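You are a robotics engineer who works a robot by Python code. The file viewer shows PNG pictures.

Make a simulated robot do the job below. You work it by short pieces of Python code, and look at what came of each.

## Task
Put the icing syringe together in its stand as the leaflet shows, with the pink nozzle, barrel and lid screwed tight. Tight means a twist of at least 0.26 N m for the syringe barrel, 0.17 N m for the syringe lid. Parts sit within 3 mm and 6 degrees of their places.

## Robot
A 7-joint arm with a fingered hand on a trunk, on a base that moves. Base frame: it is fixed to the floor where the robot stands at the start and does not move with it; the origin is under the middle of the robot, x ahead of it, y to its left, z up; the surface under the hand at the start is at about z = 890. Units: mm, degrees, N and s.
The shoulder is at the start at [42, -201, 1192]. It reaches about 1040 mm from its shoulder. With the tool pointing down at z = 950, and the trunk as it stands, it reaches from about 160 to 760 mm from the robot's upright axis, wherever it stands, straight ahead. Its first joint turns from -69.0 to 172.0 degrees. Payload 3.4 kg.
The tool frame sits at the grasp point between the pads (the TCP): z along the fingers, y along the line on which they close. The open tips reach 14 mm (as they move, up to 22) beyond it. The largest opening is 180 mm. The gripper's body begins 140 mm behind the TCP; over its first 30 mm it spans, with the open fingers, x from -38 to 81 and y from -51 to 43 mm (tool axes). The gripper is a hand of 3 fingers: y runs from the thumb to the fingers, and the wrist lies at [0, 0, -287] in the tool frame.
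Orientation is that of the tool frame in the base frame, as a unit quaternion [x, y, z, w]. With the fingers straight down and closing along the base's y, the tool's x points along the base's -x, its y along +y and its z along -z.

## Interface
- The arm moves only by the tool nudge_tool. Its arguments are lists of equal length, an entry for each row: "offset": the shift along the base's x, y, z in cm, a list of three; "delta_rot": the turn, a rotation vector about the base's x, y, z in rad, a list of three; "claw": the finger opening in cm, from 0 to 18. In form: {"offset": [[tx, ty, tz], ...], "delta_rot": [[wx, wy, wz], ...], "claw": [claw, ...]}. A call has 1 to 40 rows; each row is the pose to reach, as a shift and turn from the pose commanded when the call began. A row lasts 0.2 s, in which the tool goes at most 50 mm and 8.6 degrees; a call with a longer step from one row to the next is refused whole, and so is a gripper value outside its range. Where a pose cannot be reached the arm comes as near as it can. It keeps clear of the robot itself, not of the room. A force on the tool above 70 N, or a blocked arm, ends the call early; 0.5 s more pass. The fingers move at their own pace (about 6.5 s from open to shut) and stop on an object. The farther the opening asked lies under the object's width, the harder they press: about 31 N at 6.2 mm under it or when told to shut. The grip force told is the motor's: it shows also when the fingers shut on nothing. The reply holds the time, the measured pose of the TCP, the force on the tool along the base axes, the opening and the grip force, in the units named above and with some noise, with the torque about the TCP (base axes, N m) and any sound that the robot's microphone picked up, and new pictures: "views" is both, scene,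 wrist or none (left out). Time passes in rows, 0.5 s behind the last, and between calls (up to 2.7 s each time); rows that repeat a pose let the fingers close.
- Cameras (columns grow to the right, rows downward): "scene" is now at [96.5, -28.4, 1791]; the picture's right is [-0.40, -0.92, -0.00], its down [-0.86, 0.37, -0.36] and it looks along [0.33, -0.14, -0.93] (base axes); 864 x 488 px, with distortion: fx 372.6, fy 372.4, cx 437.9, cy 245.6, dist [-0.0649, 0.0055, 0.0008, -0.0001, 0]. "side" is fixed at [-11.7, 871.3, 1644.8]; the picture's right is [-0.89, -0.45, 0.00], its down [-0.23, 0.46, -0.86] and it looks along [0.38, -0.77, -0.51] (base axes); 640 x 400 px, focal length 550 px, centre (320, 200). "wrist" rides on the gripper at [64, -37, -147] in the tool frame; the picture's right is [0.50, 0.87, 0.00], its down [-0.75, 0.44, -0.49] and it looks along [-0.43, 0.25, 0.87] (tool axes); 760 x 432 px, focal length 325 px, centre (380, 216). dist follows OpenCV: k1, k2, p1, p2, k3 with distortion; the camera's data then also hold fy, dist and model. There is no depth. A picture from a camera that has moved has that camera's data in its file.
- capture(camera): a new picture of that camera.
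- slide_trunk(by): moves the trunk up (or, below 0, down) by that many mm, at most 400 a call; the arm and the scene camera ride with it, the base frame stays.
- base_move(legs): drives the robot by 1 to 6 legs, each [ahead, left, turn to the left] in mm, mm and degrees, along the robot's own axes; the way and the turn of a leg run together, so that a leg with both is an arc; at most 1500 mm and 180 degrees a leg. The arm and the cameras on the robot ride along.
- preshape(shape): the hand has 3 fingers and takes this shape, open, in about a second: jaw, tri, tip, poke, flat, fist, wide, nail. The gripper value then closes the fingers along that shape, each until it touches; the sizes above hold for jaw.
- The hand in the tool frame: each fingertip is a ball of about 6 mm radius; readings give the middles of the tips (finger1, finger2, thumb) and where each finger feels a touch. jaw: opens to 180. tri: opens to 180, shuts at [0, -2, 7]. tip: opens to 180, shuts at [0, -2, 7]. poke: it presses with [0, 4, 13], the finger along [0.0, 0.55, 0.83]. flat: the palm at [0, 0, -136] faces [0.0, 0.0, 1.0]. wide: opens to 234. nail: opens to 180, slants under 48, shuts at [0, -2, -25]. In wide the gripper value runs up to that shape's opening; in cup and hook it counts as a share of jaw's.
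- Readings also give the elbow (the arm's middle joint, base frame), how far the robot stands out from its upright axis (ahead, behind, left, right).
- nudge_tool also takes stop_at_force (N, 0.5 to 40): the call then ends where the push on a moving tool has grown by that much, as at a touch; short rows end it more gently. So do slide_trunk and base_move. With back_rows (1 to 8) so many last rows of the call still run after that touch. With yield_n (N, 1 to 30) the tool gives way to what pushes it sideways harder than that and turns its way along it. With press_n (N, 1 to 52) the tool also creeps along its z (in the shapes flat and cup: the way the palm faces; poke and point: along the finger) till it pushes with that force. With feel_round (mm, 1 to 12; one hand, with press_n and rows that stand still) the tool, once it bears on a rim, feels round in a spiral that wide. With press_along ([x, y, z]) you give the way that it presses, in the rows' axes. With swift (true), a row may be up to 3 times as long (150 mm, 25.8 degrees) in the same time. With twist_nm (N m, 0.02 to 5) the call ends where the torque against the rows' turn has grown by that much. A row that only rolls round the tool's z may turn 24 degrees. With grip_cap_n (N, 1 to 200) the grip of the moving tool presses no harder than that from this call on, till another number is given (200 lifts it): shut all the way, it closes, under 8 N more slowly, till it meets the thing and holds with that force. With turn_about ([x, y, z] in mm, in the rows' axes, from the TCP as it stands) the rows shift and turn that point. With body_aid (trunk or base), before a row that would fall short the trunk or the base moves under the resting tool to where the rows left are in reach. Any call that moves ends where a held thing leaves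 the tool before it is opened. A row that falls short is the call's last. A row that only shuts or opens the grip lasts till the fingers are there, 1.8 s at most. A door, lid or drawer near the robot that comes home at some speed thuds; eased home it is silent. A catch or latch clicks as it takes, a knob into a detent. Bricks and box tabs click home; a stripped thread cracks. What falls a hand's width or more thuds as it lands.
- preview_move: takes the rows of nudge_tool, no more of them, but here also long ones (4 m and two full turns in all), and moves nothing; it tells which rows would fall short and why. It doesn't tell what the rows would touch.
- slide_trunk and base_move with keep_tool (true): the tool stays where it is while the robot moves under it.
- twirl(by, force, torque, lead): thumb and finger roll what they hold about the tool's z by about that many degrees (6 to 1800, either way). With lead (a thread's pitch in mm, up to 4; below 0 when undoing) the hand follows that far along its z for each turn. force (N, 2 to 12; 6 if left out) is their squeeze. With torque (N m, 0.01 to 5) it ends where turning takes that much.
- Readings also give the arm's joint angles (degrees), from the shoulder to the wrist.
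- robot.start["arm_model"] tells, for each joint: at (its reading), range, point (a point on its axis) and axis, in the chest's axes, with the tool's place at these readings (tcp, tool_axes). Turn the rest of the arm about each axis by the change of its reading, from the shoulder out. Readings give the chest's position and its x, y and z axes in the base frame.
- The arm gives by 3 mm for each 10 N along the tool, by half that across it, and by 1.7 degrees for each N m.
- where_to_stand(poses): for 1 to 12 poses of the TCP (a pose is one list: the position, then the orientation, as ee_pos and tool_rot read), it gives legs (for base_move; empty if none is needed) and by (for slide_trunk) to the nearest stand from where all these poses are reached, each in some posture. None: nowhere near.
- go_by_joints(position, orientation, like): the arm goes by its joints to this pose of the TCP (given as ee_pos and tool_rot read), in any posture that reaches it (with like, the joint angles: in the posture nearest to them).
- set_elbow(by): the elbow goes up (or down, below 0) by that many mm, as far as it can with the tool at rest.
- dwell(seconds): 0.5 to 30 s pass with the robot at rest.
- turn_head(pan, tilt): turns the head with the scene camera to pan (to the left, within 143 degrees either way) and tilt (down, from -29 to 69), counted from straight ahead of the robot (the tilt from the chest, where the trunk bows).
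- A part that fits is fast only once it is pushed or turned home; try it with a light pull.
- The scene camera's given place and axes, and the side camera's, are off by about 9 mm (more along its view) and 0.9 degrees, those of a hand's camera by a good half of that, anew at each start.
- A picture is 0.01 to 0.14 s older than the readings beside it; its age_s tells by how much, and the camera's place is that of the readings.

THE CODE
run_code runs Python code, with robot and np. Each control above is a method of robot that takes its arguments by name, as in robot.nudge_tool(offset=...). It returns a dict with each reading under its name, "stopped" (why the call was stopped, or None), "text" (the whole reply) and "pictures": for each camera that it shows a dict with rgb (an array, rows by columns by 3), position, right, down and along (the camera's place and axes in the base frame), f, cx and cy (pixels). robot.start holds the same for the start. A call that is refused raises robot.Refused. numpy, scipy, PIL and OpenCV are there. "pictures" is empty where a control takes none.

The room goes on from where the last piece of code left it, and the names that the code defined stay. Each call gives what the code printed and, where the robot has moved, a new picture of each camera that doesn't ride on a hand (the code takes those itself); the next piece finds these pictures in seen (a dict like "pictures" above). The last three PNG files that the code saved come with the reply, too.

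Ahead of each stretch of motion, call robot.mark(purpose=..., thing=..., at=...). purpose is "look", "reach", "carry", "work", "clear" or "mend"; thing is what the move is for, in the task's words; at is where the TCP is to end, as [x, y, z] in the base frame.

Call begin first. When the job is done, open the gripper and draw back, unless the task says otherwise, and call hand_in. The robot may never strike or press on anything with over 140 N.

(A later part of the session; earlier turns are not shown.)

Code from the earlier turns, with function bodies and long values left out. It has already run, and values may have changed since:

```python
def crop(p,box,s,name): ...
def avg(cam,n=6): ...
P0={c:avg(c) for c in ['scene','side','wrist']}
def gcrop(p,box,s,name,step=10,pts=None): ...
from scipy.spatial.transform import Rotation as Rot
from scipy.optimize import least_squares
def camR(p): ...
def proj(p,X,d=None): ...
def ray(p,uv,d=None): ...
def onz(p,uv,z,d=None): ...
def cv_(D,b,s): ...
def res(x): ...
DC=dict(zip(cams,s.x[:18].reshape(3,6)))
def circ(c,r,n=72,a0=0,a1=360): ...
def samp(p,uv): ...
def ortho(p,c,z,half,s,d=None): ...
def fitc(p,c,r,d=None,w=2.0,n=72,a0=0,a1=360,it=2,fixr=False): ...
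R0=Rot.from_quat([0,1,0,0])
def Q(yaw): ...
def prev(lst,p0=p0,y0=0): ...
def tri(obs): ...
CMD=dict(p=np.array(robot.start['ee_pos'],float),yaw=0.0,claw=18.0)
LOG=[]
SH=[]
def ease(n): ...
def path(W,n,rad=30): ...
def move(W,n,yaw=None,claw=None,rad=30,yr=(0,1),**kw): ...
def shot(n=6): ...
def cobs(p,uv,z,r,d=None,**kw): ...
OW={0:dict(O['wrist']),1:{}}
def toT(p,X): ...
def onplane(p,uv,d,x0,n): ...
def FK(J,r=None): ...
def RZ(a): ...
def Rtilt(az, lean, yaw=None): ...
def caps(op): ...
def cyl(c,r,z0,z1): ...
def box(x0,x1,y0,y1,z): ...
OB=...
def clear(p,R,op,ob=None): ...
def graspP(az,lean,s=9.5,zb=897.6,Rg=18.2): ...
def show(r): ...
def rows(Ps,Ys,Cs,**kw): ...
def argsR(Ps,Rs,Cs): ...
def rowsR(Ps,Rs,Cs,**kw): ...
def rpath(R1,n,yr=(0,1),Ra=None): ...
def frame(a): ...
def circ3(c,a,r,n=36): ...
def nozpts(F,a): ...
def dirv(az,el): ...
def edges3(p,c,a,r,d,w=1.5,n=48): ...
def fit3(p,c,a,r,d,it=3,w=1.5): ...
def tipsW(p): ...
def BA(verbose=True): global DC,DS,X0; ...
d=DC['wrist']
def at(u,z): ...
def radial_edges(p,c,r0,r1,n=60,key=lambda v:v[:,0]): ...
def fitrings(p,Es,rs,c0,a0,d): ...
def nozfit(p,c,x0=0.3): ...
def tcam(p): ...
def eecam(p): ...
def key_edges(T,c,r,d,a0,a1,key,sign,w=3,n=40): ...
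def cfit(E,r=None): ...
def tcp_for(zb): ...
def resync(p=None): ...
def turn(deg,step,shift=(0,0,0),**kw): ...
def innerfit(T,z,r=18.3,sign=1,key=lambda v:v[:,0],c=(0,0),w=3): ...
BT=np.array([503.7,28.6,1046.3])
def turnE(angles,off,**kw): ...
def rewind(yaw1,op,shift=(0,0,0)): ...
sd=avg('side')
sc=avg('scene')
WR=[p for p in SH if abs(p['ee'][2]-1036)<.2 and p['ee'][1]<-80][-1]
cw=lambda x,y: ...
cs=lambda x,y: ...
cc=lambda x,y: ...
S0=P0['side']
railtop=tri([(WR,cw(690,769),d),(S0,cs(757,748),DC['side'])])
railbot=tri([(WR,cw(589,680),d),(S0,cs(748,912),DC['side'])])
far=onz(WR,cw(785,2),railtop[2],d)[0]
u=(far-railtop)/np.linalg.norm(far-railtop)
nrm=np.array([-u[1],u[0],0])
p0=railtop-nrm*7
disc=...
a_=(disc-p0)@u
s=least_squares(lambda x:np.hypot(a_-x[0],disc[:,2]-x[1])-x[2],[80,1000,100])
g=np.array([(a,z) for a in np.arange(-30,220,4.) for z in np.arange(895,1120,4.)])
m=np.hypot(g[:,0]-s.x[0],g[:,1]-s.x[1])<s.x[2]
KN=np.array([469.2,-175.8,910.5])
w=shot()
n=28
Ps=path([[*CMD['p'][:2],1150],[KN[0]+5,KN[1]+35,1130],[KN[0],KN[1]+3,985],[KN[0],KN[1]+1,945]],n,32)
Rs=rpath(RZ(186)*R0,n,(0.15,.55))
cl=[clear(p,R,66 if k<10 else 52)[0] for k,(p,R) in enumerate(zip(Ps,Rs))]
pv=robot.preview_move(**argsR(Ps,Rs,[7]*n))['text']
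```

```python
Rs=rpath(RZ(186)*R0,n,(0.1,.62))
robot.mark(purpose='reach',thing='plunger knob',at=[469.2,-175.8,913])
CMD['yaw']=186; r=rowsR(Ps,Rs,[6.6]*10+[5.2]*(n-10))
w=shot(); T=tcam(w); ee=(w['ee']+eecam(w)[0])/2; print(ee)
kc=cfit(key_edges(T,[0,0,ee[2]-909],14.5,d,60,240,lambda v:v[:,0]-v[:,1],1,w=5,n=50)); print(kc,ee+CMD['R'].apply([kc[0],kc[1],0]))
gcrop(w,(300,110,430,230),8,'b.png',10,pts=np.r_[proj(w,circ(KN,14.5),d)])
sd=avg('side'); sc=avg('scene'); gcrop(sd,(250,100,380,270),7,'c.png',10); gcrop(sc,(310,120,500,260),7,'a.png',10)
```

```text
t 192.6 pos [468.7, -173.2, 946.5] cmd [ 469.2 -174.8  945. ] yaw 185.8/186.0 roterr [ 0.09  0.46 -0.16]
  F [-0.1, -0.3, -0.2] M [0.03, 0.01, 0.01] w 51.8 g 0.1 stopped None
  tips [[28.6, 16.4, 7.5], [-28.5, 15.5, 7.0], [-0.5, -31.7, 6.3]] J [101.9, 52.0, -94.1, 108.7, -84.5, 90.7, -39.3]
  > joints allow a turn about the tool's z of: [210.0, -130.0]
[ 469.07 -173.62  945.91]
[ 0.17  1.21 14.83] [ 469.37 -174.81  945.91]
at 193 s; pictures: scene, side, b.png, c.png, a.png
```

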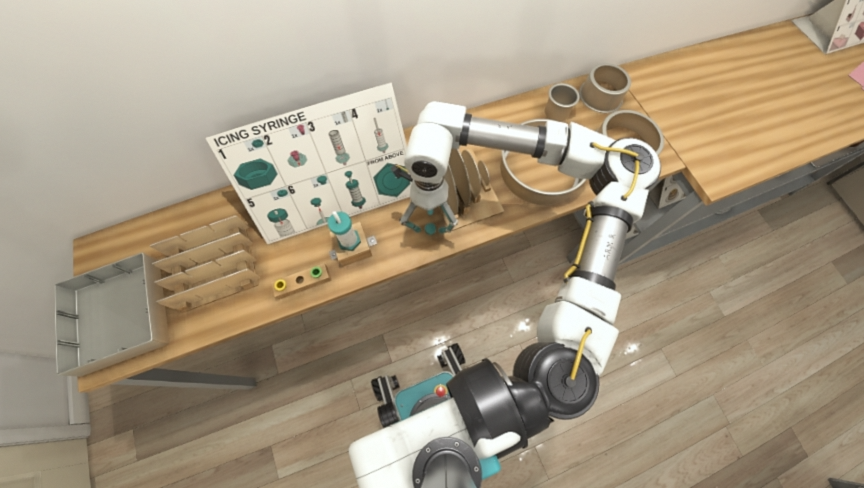

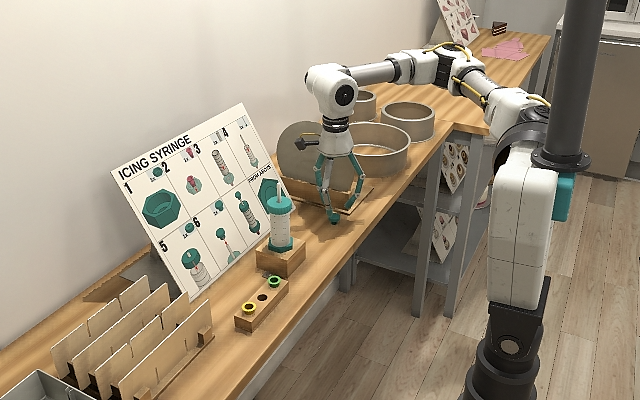

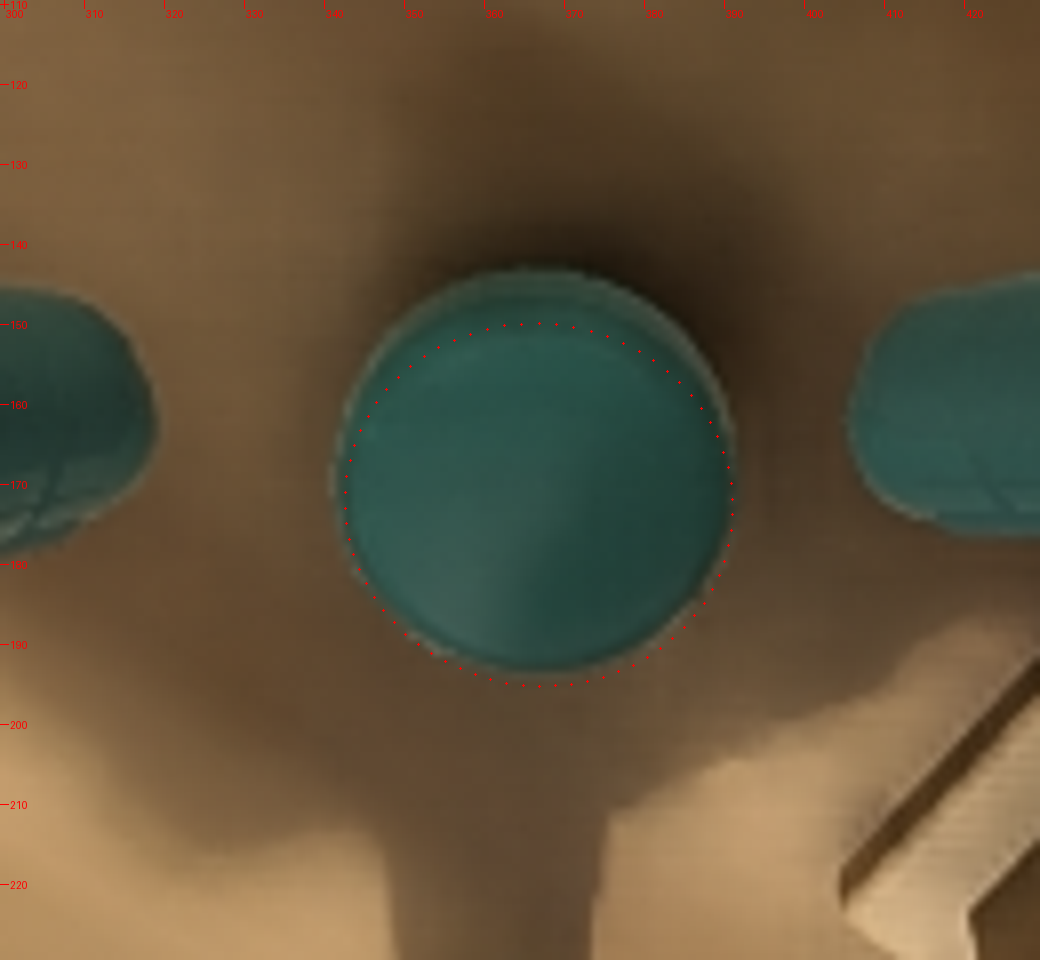

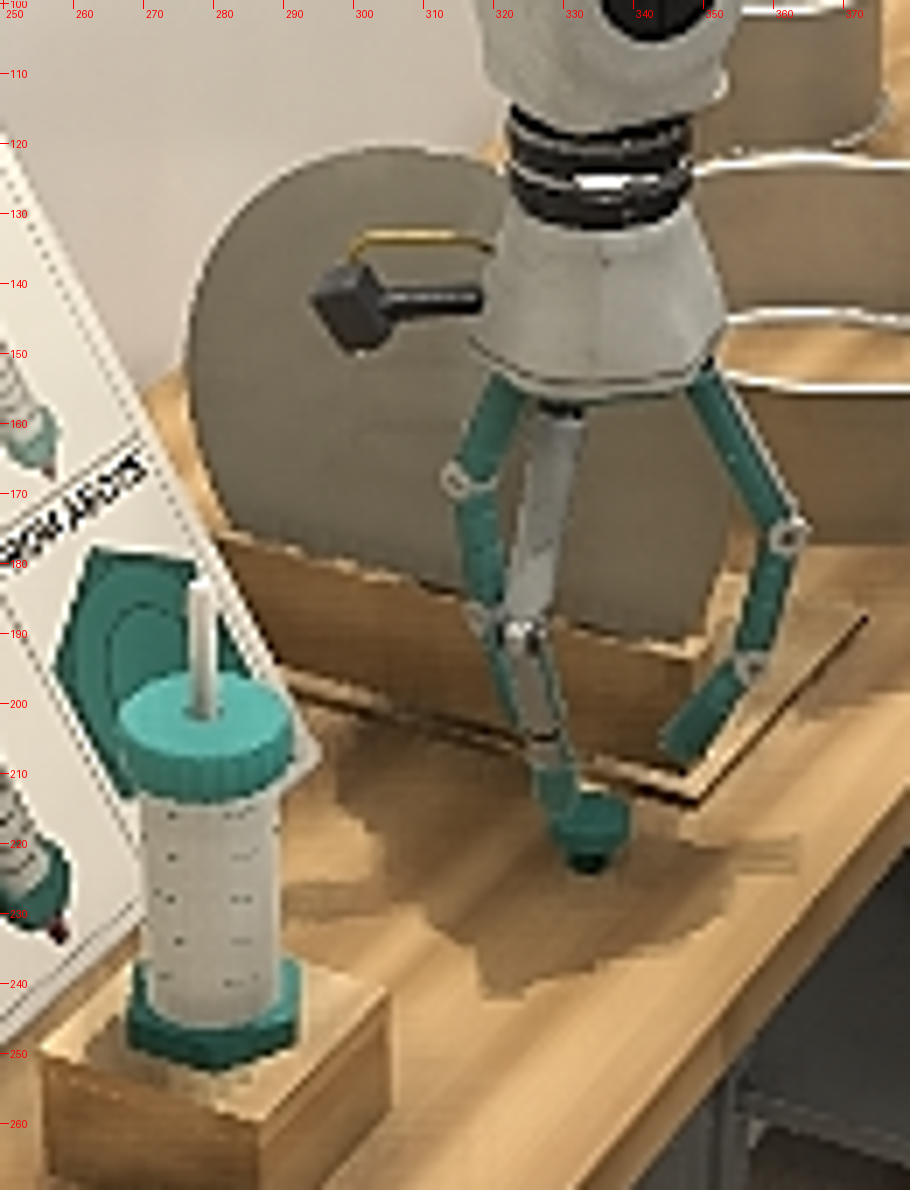

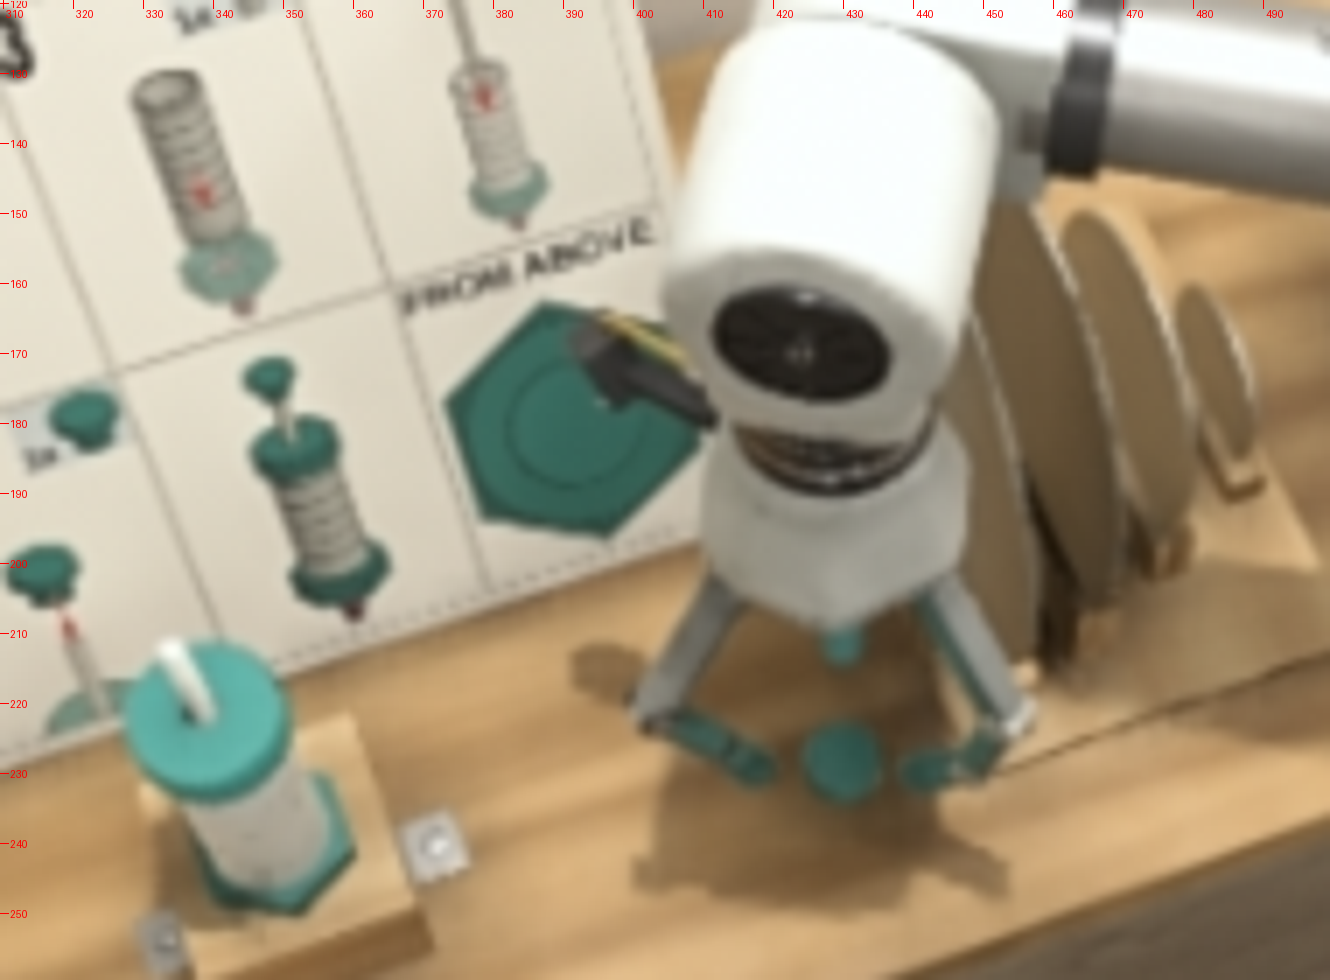

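```python
SDrod,SCrod=sd,sc
robot.mark(purpose='reach',thing='plunger knob',at=[469.2,-174.8,912.7])
n=7; p=CMD['p']+[.2,-1.2,0]; CMD['R']=Rot.from_rotvec(np.radians([.05,.4,0]))*CMD['R']
r=rowsR(path([p-[0,0,10],[p[0],p[1],911.3]],n,6),rpath(RZ(186)*R0,n,(0,.5)),[5.2]*n,stop_at_force=5)
w=shot(); T=tcam(w); ee=(w['ee']+eecam(w)[0])/2; print(ee)
kc=cfit(key_edges(T,[0,0,ee[2]-909],14.8,d,60,240,lambda v:v[:,0]-v[:,1],1,w=4,n=50)); print(kc,ee+CMD['R'].apply([kc[0],kc[1],0]))
gcrop(w,(300,130,430,250),8,'b.png',10,pts=np.r_[proj(T,circ([kc[0],kc[1],ee[2]-909],14.9),d),proj(T,circ([kc[0],kc[1],ee[2]-902],14.9),d)])
sd=avg('side'); gcrop(sd,(310,195,360,235),20,'c.png',5)
```

```text
t 194.6 pos [468.7, -174.4, 912.0] cmd [ 469.4 -176.   911.3] yaw 185.7/186.0 roterr [ 0.46  0.02 -0.27]
  F [-0.3, -0.4, 0.0] M [0.04, 0.04, -0.02] w 51.8 g 0.1 stopped None
  tips [[28.6, 16.4, 7.5], [-28.5, 15.5, 7.0], [-0.5, -31.7, 6.3]] J [100.3, 52.6, -96.8, 109.7, -87.1, 86.7, -39.0]
  > joints allow a turn about the tool's z of: [210.0, -130.0]
[ 468.49 -174.03  912.08]
[ 0.5   0.98 14.79] [ 469.09 -174.95  912.08]
at 195 s; pictures: scene, side, b.png, c.png
```

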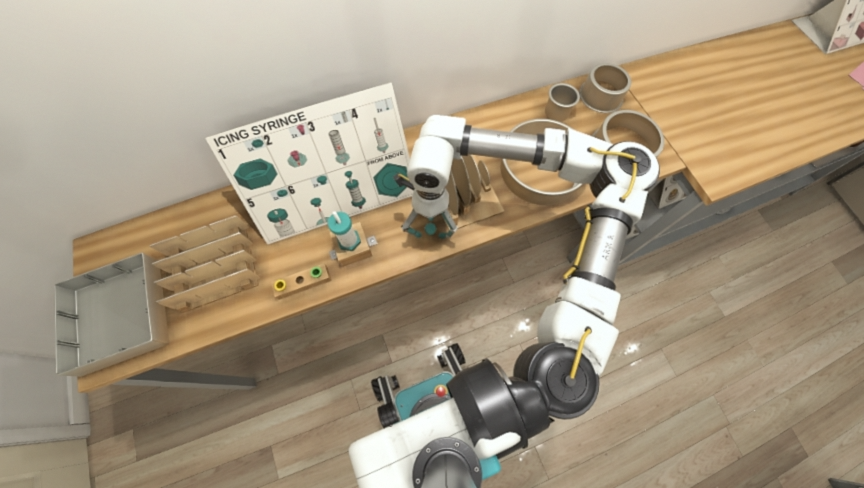

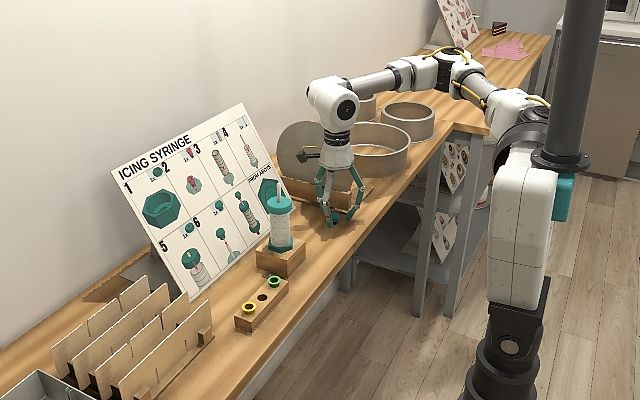

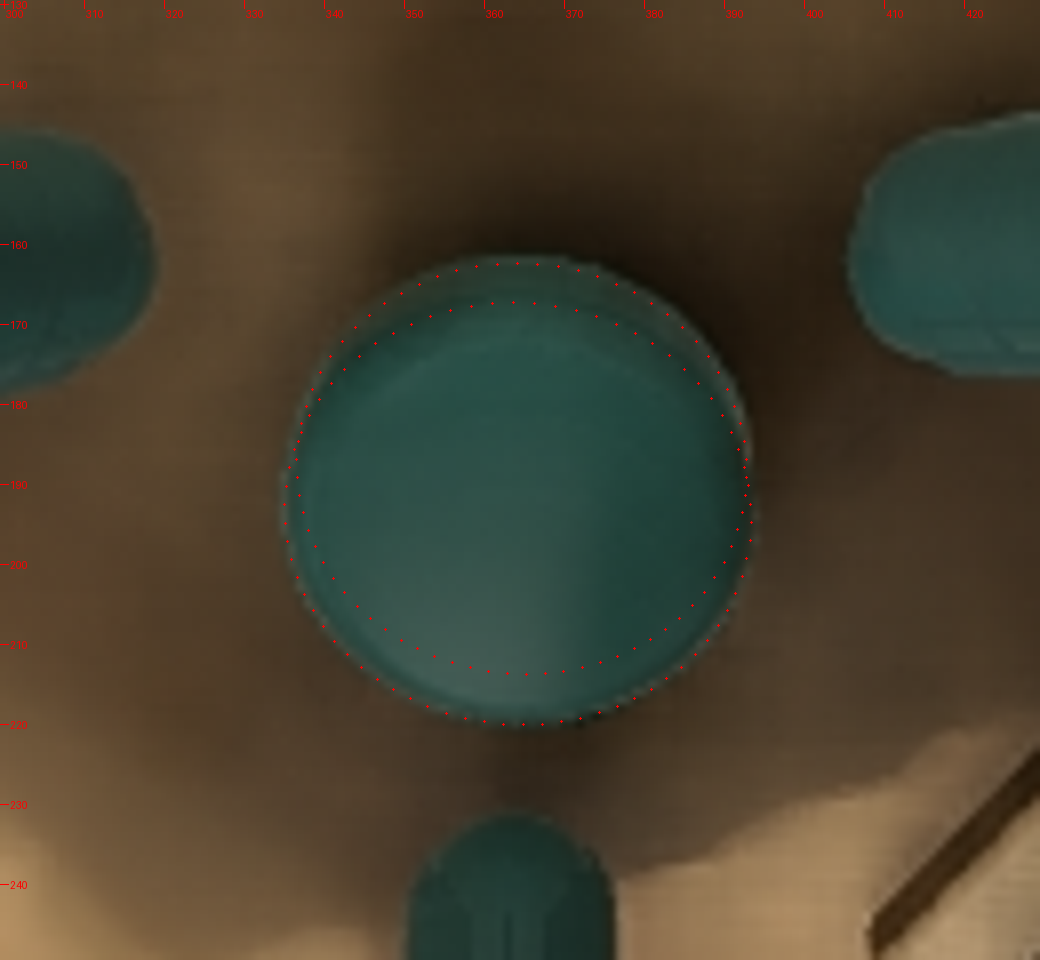

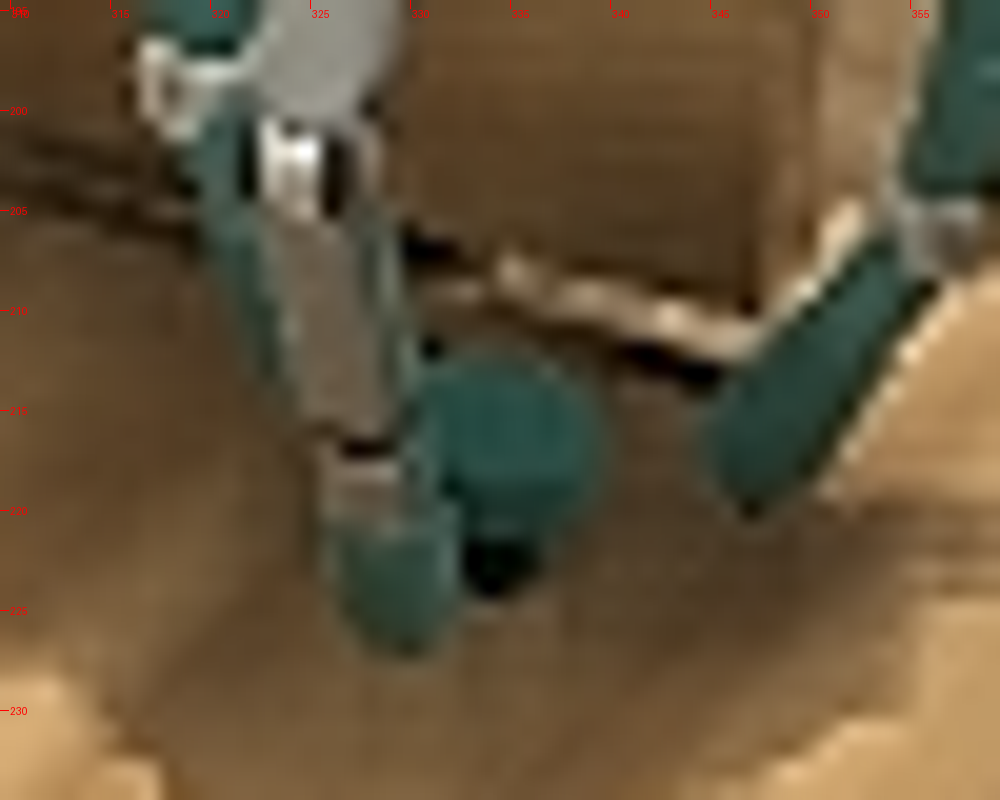

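```python
robot.mark(purpose='reach',thing='plunger knob',at=[469.1,-175,912])
p=CMD['p']+[.5,-.8,0]
r=rows([p]*5,[186]*5,[4.6,3.6,0,0,0],grip_cap_n=22)
w=shot(); T=tcam(w); ee=(w['ee']+eecam(w)[0])/2; print(ee)
gcrop(w,(300,130,430,250),8,'b.png',10,pts=np.r_[proj(T,circ([0,0,3],14.9),d),proj(T,circ([0,0,11],14.9),d)])
gcrop(SDrod,(263,175,295,216),22,'c.png',5)
gcrop(SCrod,(322,202,356,238),22,'a.png',5)
```

```text
t 196.4 pos [470.9, -176.3, 912.5] cmd [ 469.9 -176.8  911.3] yaw 185.7/186.0 roterr [ 0.46 -0.09 -0.27]
  F [0.1, -0.1, -0.4] M [0.01, 0.01, -0.01] w 29.3 g 21.8 stopped None
  tips [[14.6, 9.9, 5.6], [-14.7, 10.7, 6.7], [-0.6, -17.8, 4.7]] J [100.2, 52.6, -96.8, 109.5, -87.2, 86.6, -39.2]
  > mean force: [0.25, -0.04, 0.15]
  > touch: [[12.3, 6.8, 7.2], [-12.3, 7.5, 7.6], [-0.3, -14.3, 7.0]]
  > joints allow a turn about the tool's z of: [210.0, -130.0]
[ 470.68 -175.48  912.08]
at 196 s; pictures: scene, side, b.png, c.png, a.png
```

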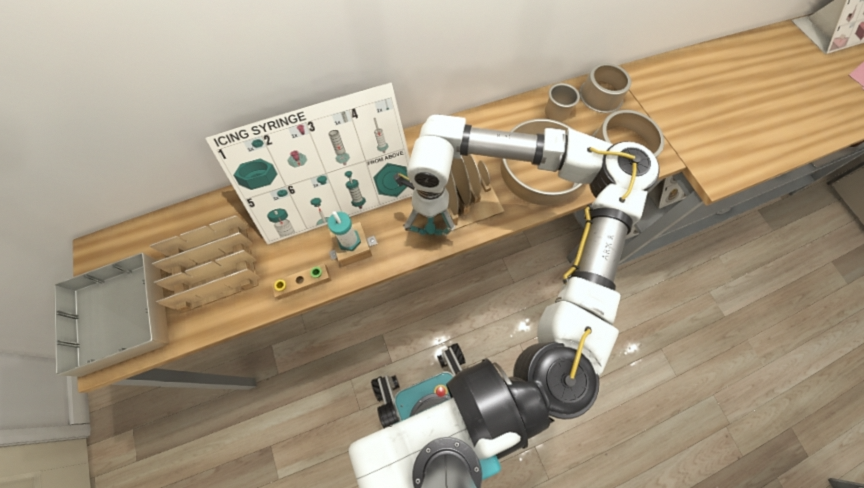

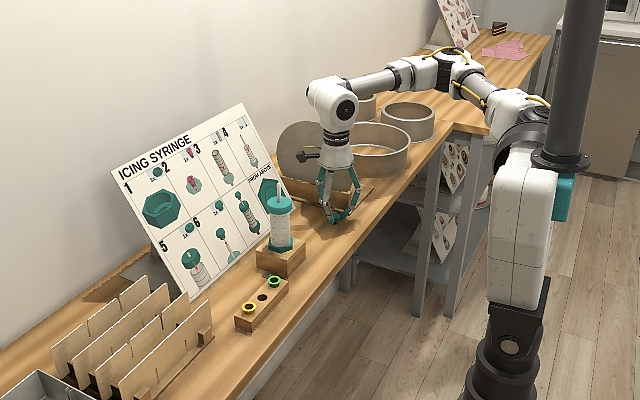

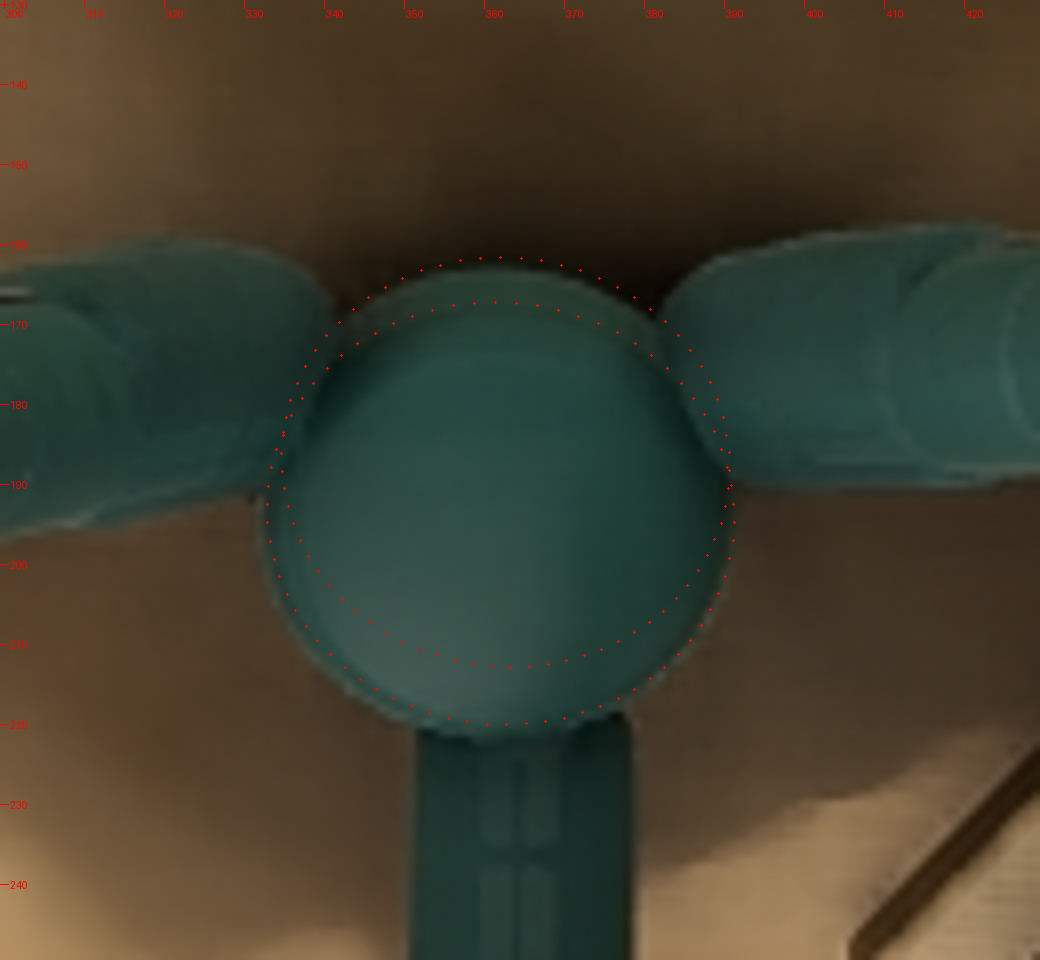

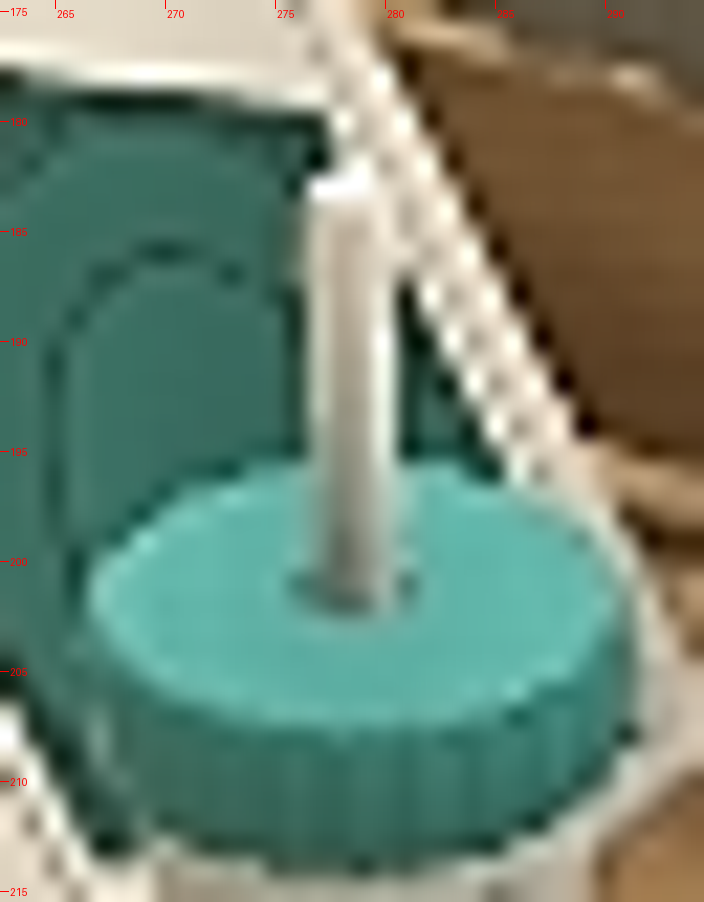

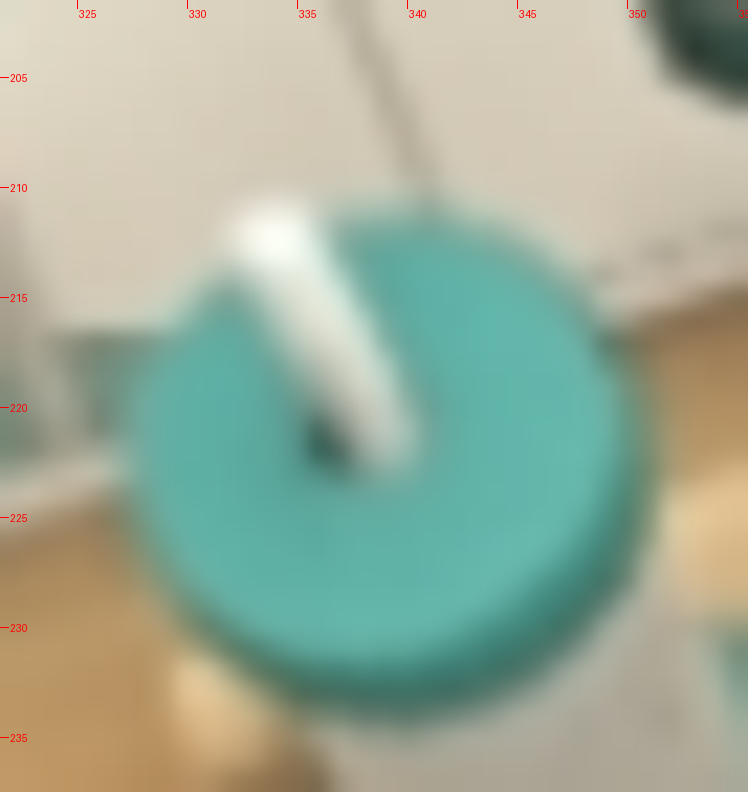

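```python
robot.mark(purpose='carry',thing='plunger knob',at=[503.7,28.3,1117])
resync([470.6,-175.9,912.3]); CMD['R']=Rot.from_quat(LOG[-1]['tool_rot']); R1=RZ(151)*R0
pe=np.array([503.7,28.3,1123.5])-R1.apply([-.8,0,0]); n=24
Ps=path([[470,-172,960],[480,-110,1165],[pe[0],pe[1],1160],pe],n,30); Rs=rpath(R1,n,(.35,.8))
print([clear(p,R,30)[0] for p,R in zip(Ps,Rs)][3:])
CMD['yaw']=151; r=rowsR(Ps,Rs,[0]*n)
w=shot(); T=tcam(w); ee=(w['ee']+eecam(w)[0])/2; print(ee)
gcrop(w,(300,100,430,250),8,'b.png',10,pts=np.r_[proj(T,circ([-.8,0,3],14.9),d),proj(T,circ([-.8,0,11],14.9),d),proj(T,circ([-.8,0,ee[2]-1049.3],5.5,24),d),proj(T,circ([-.8,0,ee[2]-1049.3],24.2),d)])
sd=avg('side'); sc=avg('scene'); gcrop(sd,(260,158,298,208),20,'c.png',5); gcrop(sc,(312,190,356,238),20,'a.png',5)
```

```text
[(16.9, 'plate', 'body'), (20.1, 'plate', 'body'), (27.6, 'plate', 'body'), (38.0, 'plate', 'f1d'), (44.7, 'plate', 'f1p'), (50.8, 'plate', 'f1p'), (58.9, 'plate', 'f1p'), (71.8, 'plate', 'f1d'), (86.4, 'plate', 'f1d'), (102.2, 'plate', 'f1d'), (112.3, 'rod', 'thd'), (92.5, 'rod', 'thd'), (74.2, 'rod', 'thd'), (60.9, 'rod', 'thd'), (53.8, 'rod', 'thd'), (50.8, 'rod', 'thd'), (44.7, 'rod', 'thd'), (34.4, 'rod', 'f2d'), (26.4, 'rod', 'f2d'), (21.8, 'rod', 'f2d'), (20.3, 'rod', 'f2d')]
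t 201.6 pos [505.0, 28.6, 1123.0] cmd [ 504.4    27.91 1123.5 ] yaw 151.0/151.0 roterr [-0.05  0.25  0.04]
  F [-0.6, -0.4, -0.2] M [-0.01, 0.03, 0.0] w 29.0 g 22.0 stopped None
  tips [[14.1, 7.9, 5.9], [-15.3, 7.6, 6.4], [0.2, -20.2, 5.6]] J [120.4, 19.4, -95.3, 82.6, -65.8, 96.9, 2.4]
  > touch: [[12.6, 6.1, 6.0], [-13.0, 6.3, 6.4], [0.3, -15.8, 7.1]]
  > joints allow a turn about the tool's z of: [190.0, -170.0]
[ 504.81   28.26 1122.45]
at 202 s; pictures: scene, side, b.png, c.png, a.png
```

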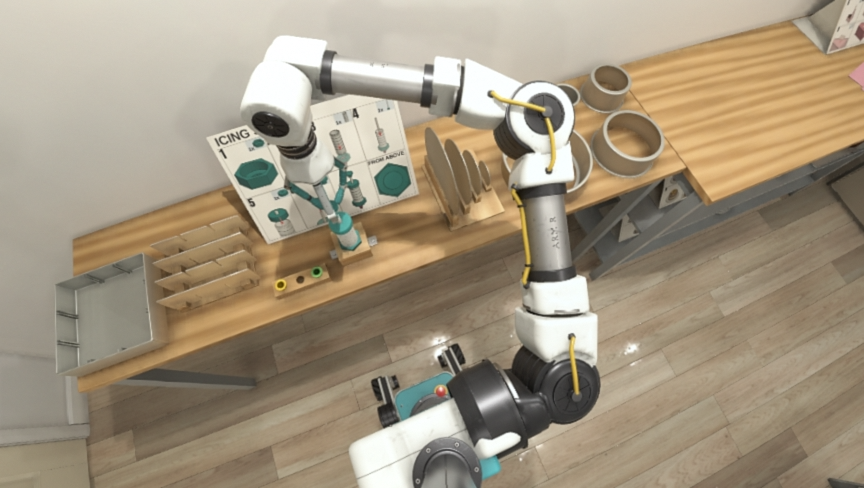

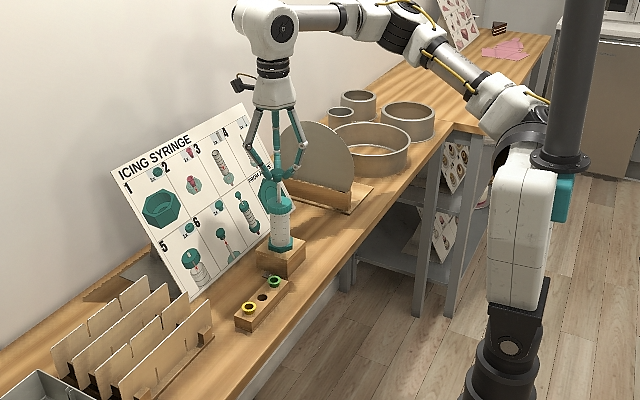

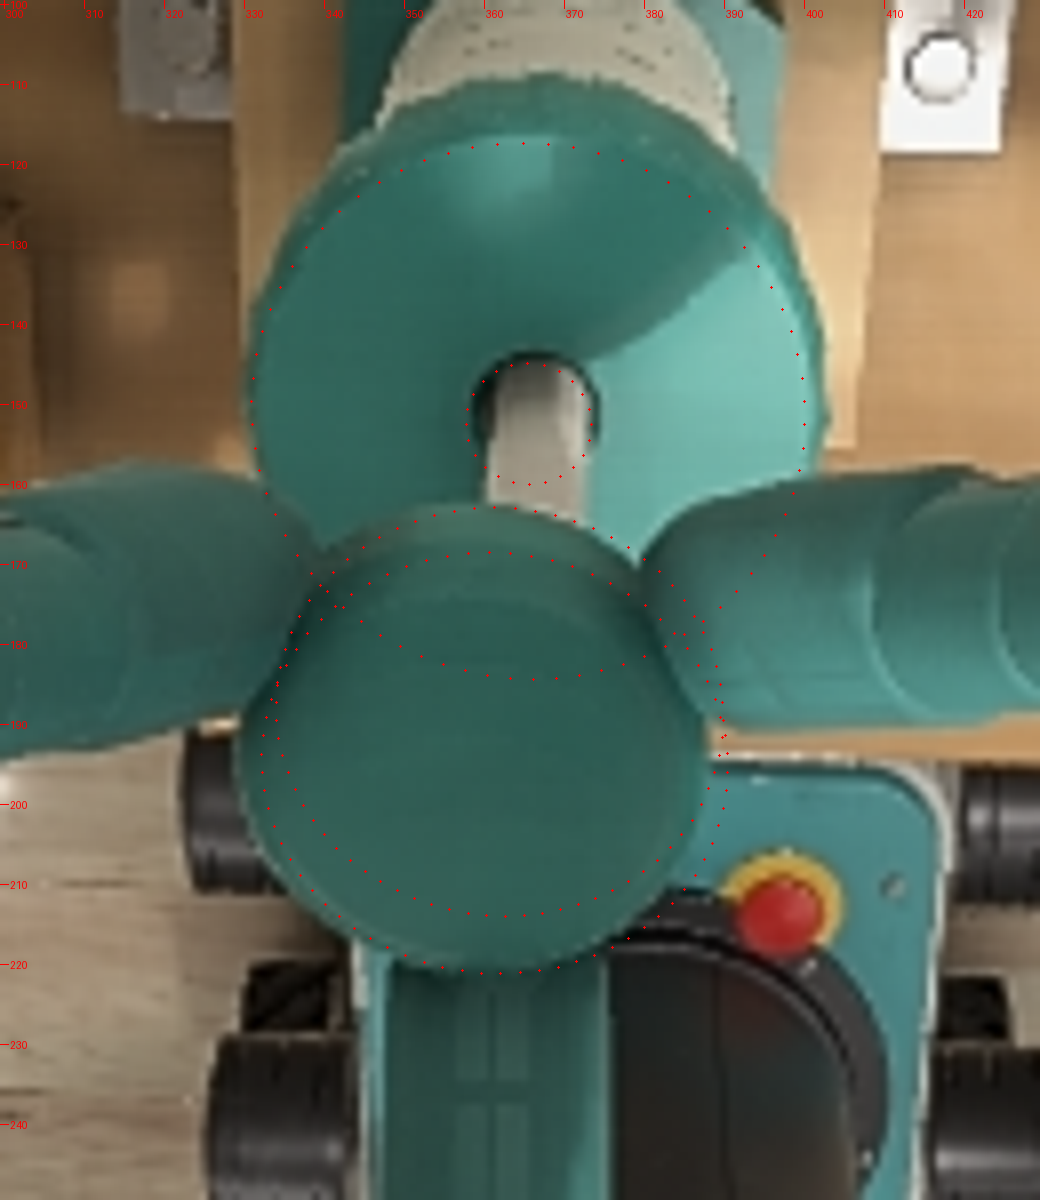

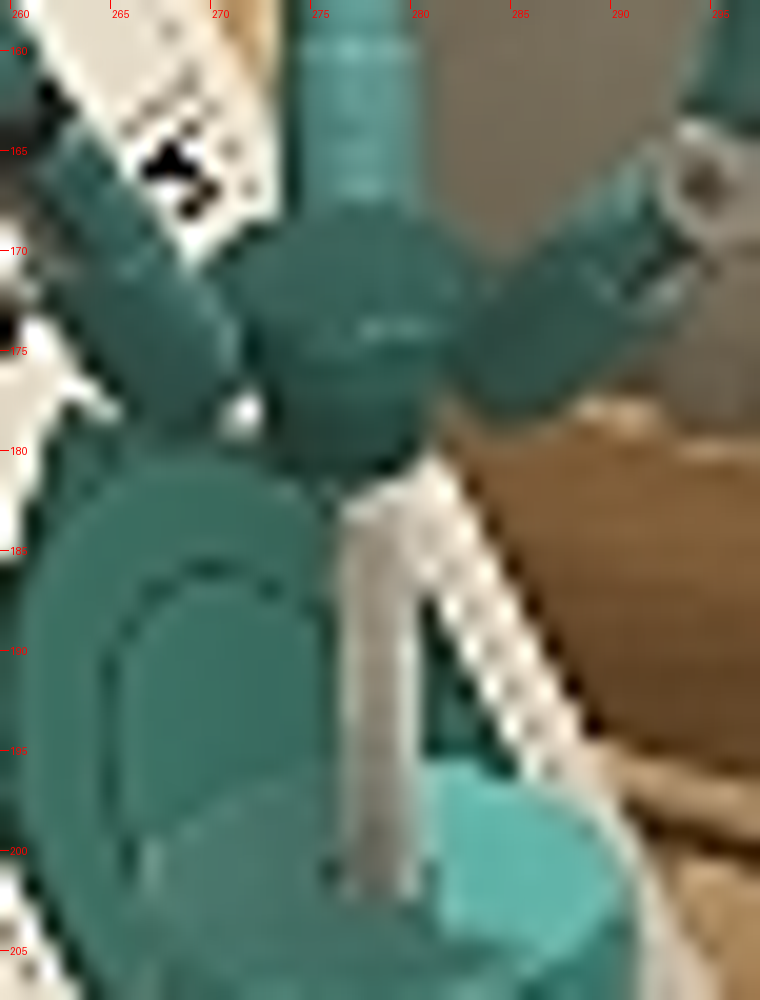

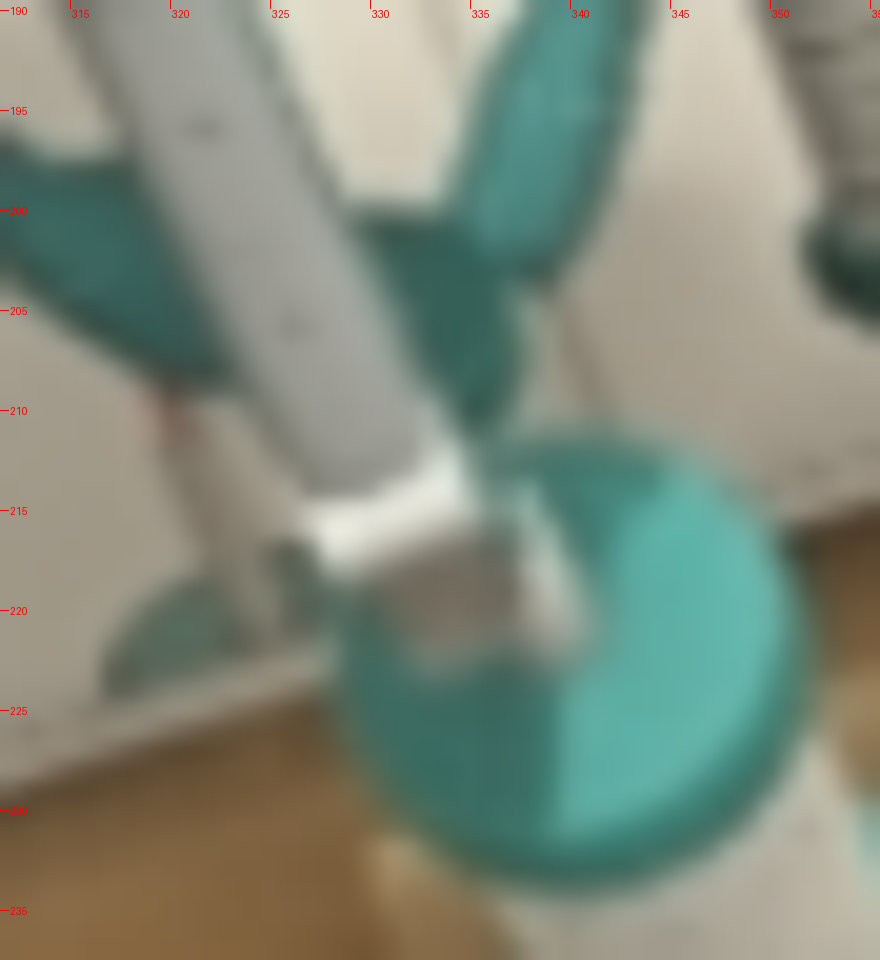

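```python
robot.mark(purpose='carry',thing='plunger knob',at=[504,26,1110])
p=CMD['p']+[-.7,-2.3,0]
Ps=[CMD['p']+[-.4,-1.4,-.3],p-[0,0,1],p-[0,0,2]]+[p-[0,0,z] for z in (3.5,5,6.5,8,10,12,14,16,18)]
r=rows(Ps,[151]*len(Ps),[0]*len(Ps),stop_at_force=5,grip_cap_n=28)
w=shot(); T=tcam(w); ee=(w['ee']+eecam(w)[0])/2; print(ee)
gcrop(w,(300,100,430,250),7,'b.png',10,pts=np.r_[proj(T,circ([-1.5,-1.2,3],14.9),d),proj(T,circ([-1.5,-1.2,11],14.9),d),proj(T,circ([-1.5,-1.2,ee[2]-1049.3],5.5,24),d)])
sd=avg('side'); gcrop(sd,(260,158,298,208),20,'c.png',5)
```

```text
t 204.5 pos [503.6, 25.1, 1105.0] cmd [ 503.7    25.61 1105.5 ] yaw 151.0/151.0 roterr [0.06 0.22 0.04]
  F [0.7, -0.2, 1.7] M [0.02, 0.01, 0.01] w 29.8 g 27.7 stopped None
  tips [[14.1, 7.9, 5.9], [-15.3, 7.6, 6.4], [0.2, -19.4, 6.0]] J [120.1, 20.2, -97.0, 84.6, -66.0, 94.8, 2.7]
  > touch: [[11.9, 6.2, 6.2], [-12.5, 6.2, 6.4], [0.1, -15.8, 5.7]]
  > joints allow a turn about the tool's z of: [190.0, -170.0]
[ 503.32   25.76 1105.4 ]
at 205 s; pictures: scene, side, b.png, c.png
```

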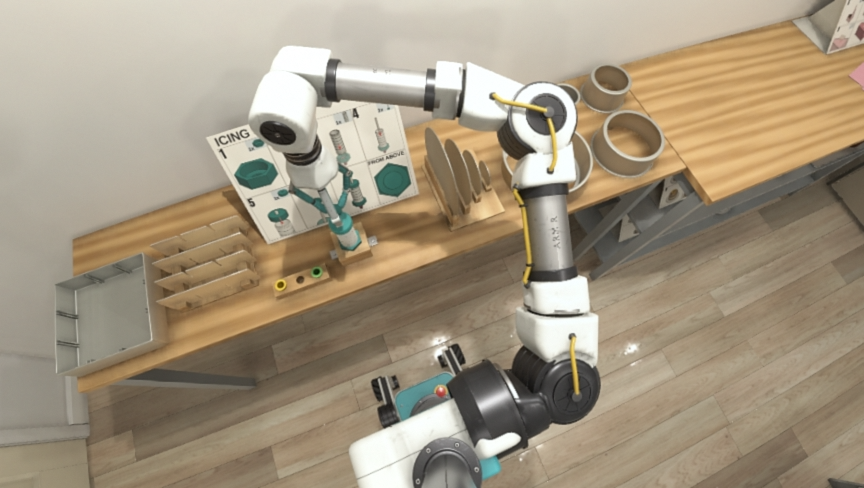

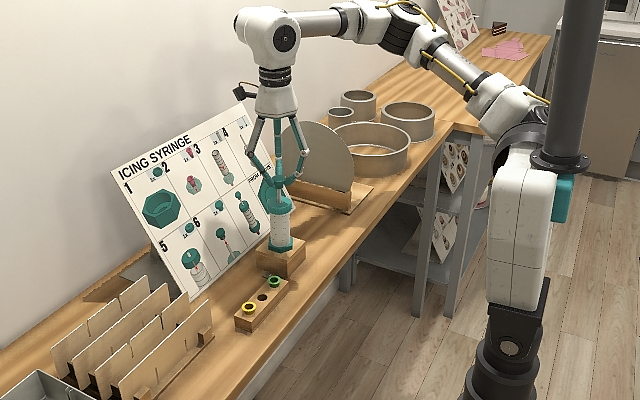

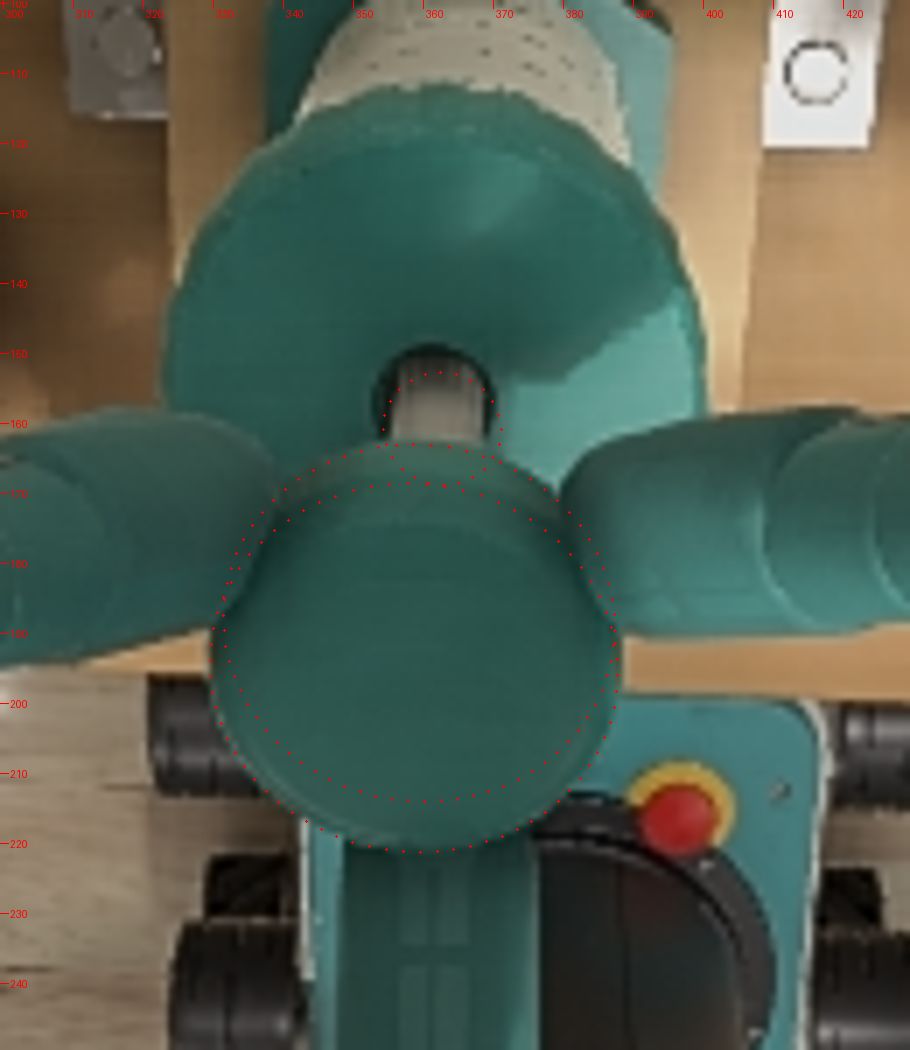

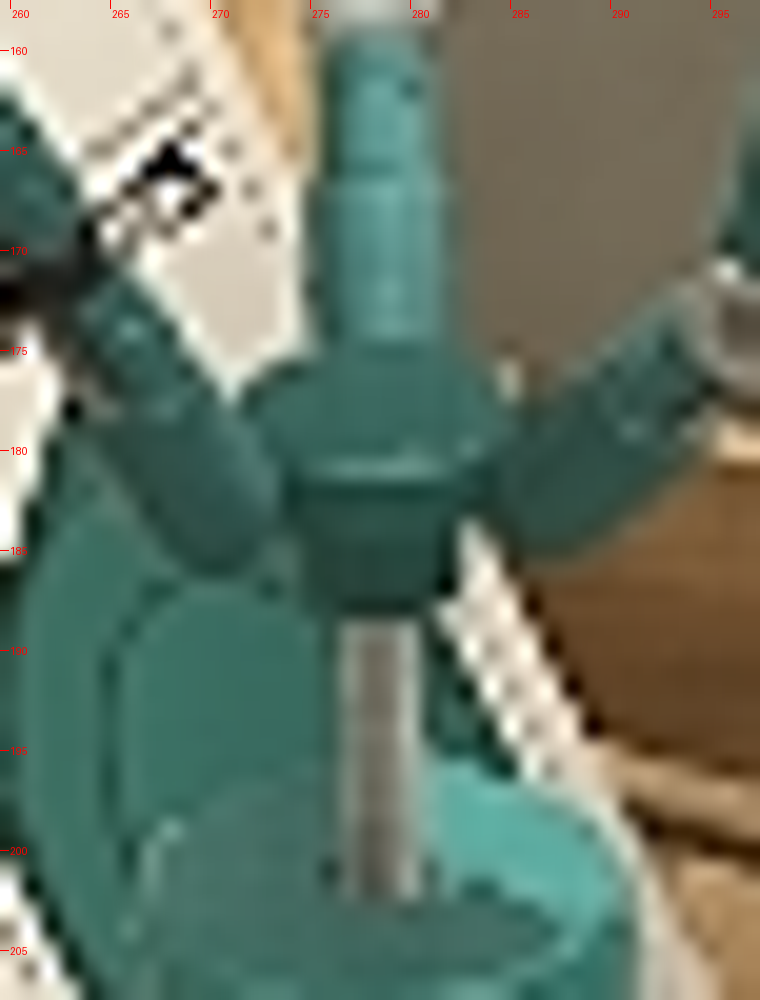

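```python
robot.mark(purpose='work',thing='plunger knob',at=[504,26,1102])
p=CMD['p']+[.6,.3,0]
r=rows([p]*8,[151]*8,[0]*8,press_n=20)
w=shot(); T=tcam(w); ee=(w['ee']+eecam(w)[0])/2; print(ee)
gcrop(w,(300,100,430,250),7,'b.png',10,pts=np.r_[proj(T,circ([-1.5,-1.2,3],14.9),d),proj(T,circ([-1.5,-1.2,11],14.9),d),proj(T,circ([-1.5,-1.2,ee[2]-1049.3],5.5,24),d)])
sd=avg('side'); gcrop(sd,(260,158,298,208),20,'c.png',5)
```

```text
t 206.3 pos [503.5, 27.0, 1102.5] cmd [ 504.3    25.91 1105.5 ] yaw 151.0/151.0 roterr [0.25 0.05 0.04]
  F [0.3, -0.6, 20.4] M [-0.05, -0.03, -0.03] w 30.3 g 27.7 stopped None
  tips [[14.5, 8.7, 6.3], [-14.5, 8.9, 4.8], [0.2, -18.2, 5.7]] J [119.7, 20.2, -97.0, 84.6, -66.4, 94.4, 2.8]
  > mean force: [0.33, -0.38, 17.11]
  > touch: [[11.9, 6.4, 6.6], [-12.1, 6.5, 6.2], [0.4, -16.0, 6.1]]
  > joints allow a turn about the tool's z of: [190.0, -180.0]
  > heard: snap
[ 503.31   26.71 1103.05]
at 206 s; pictures: scene, side, b.png, c.png
```

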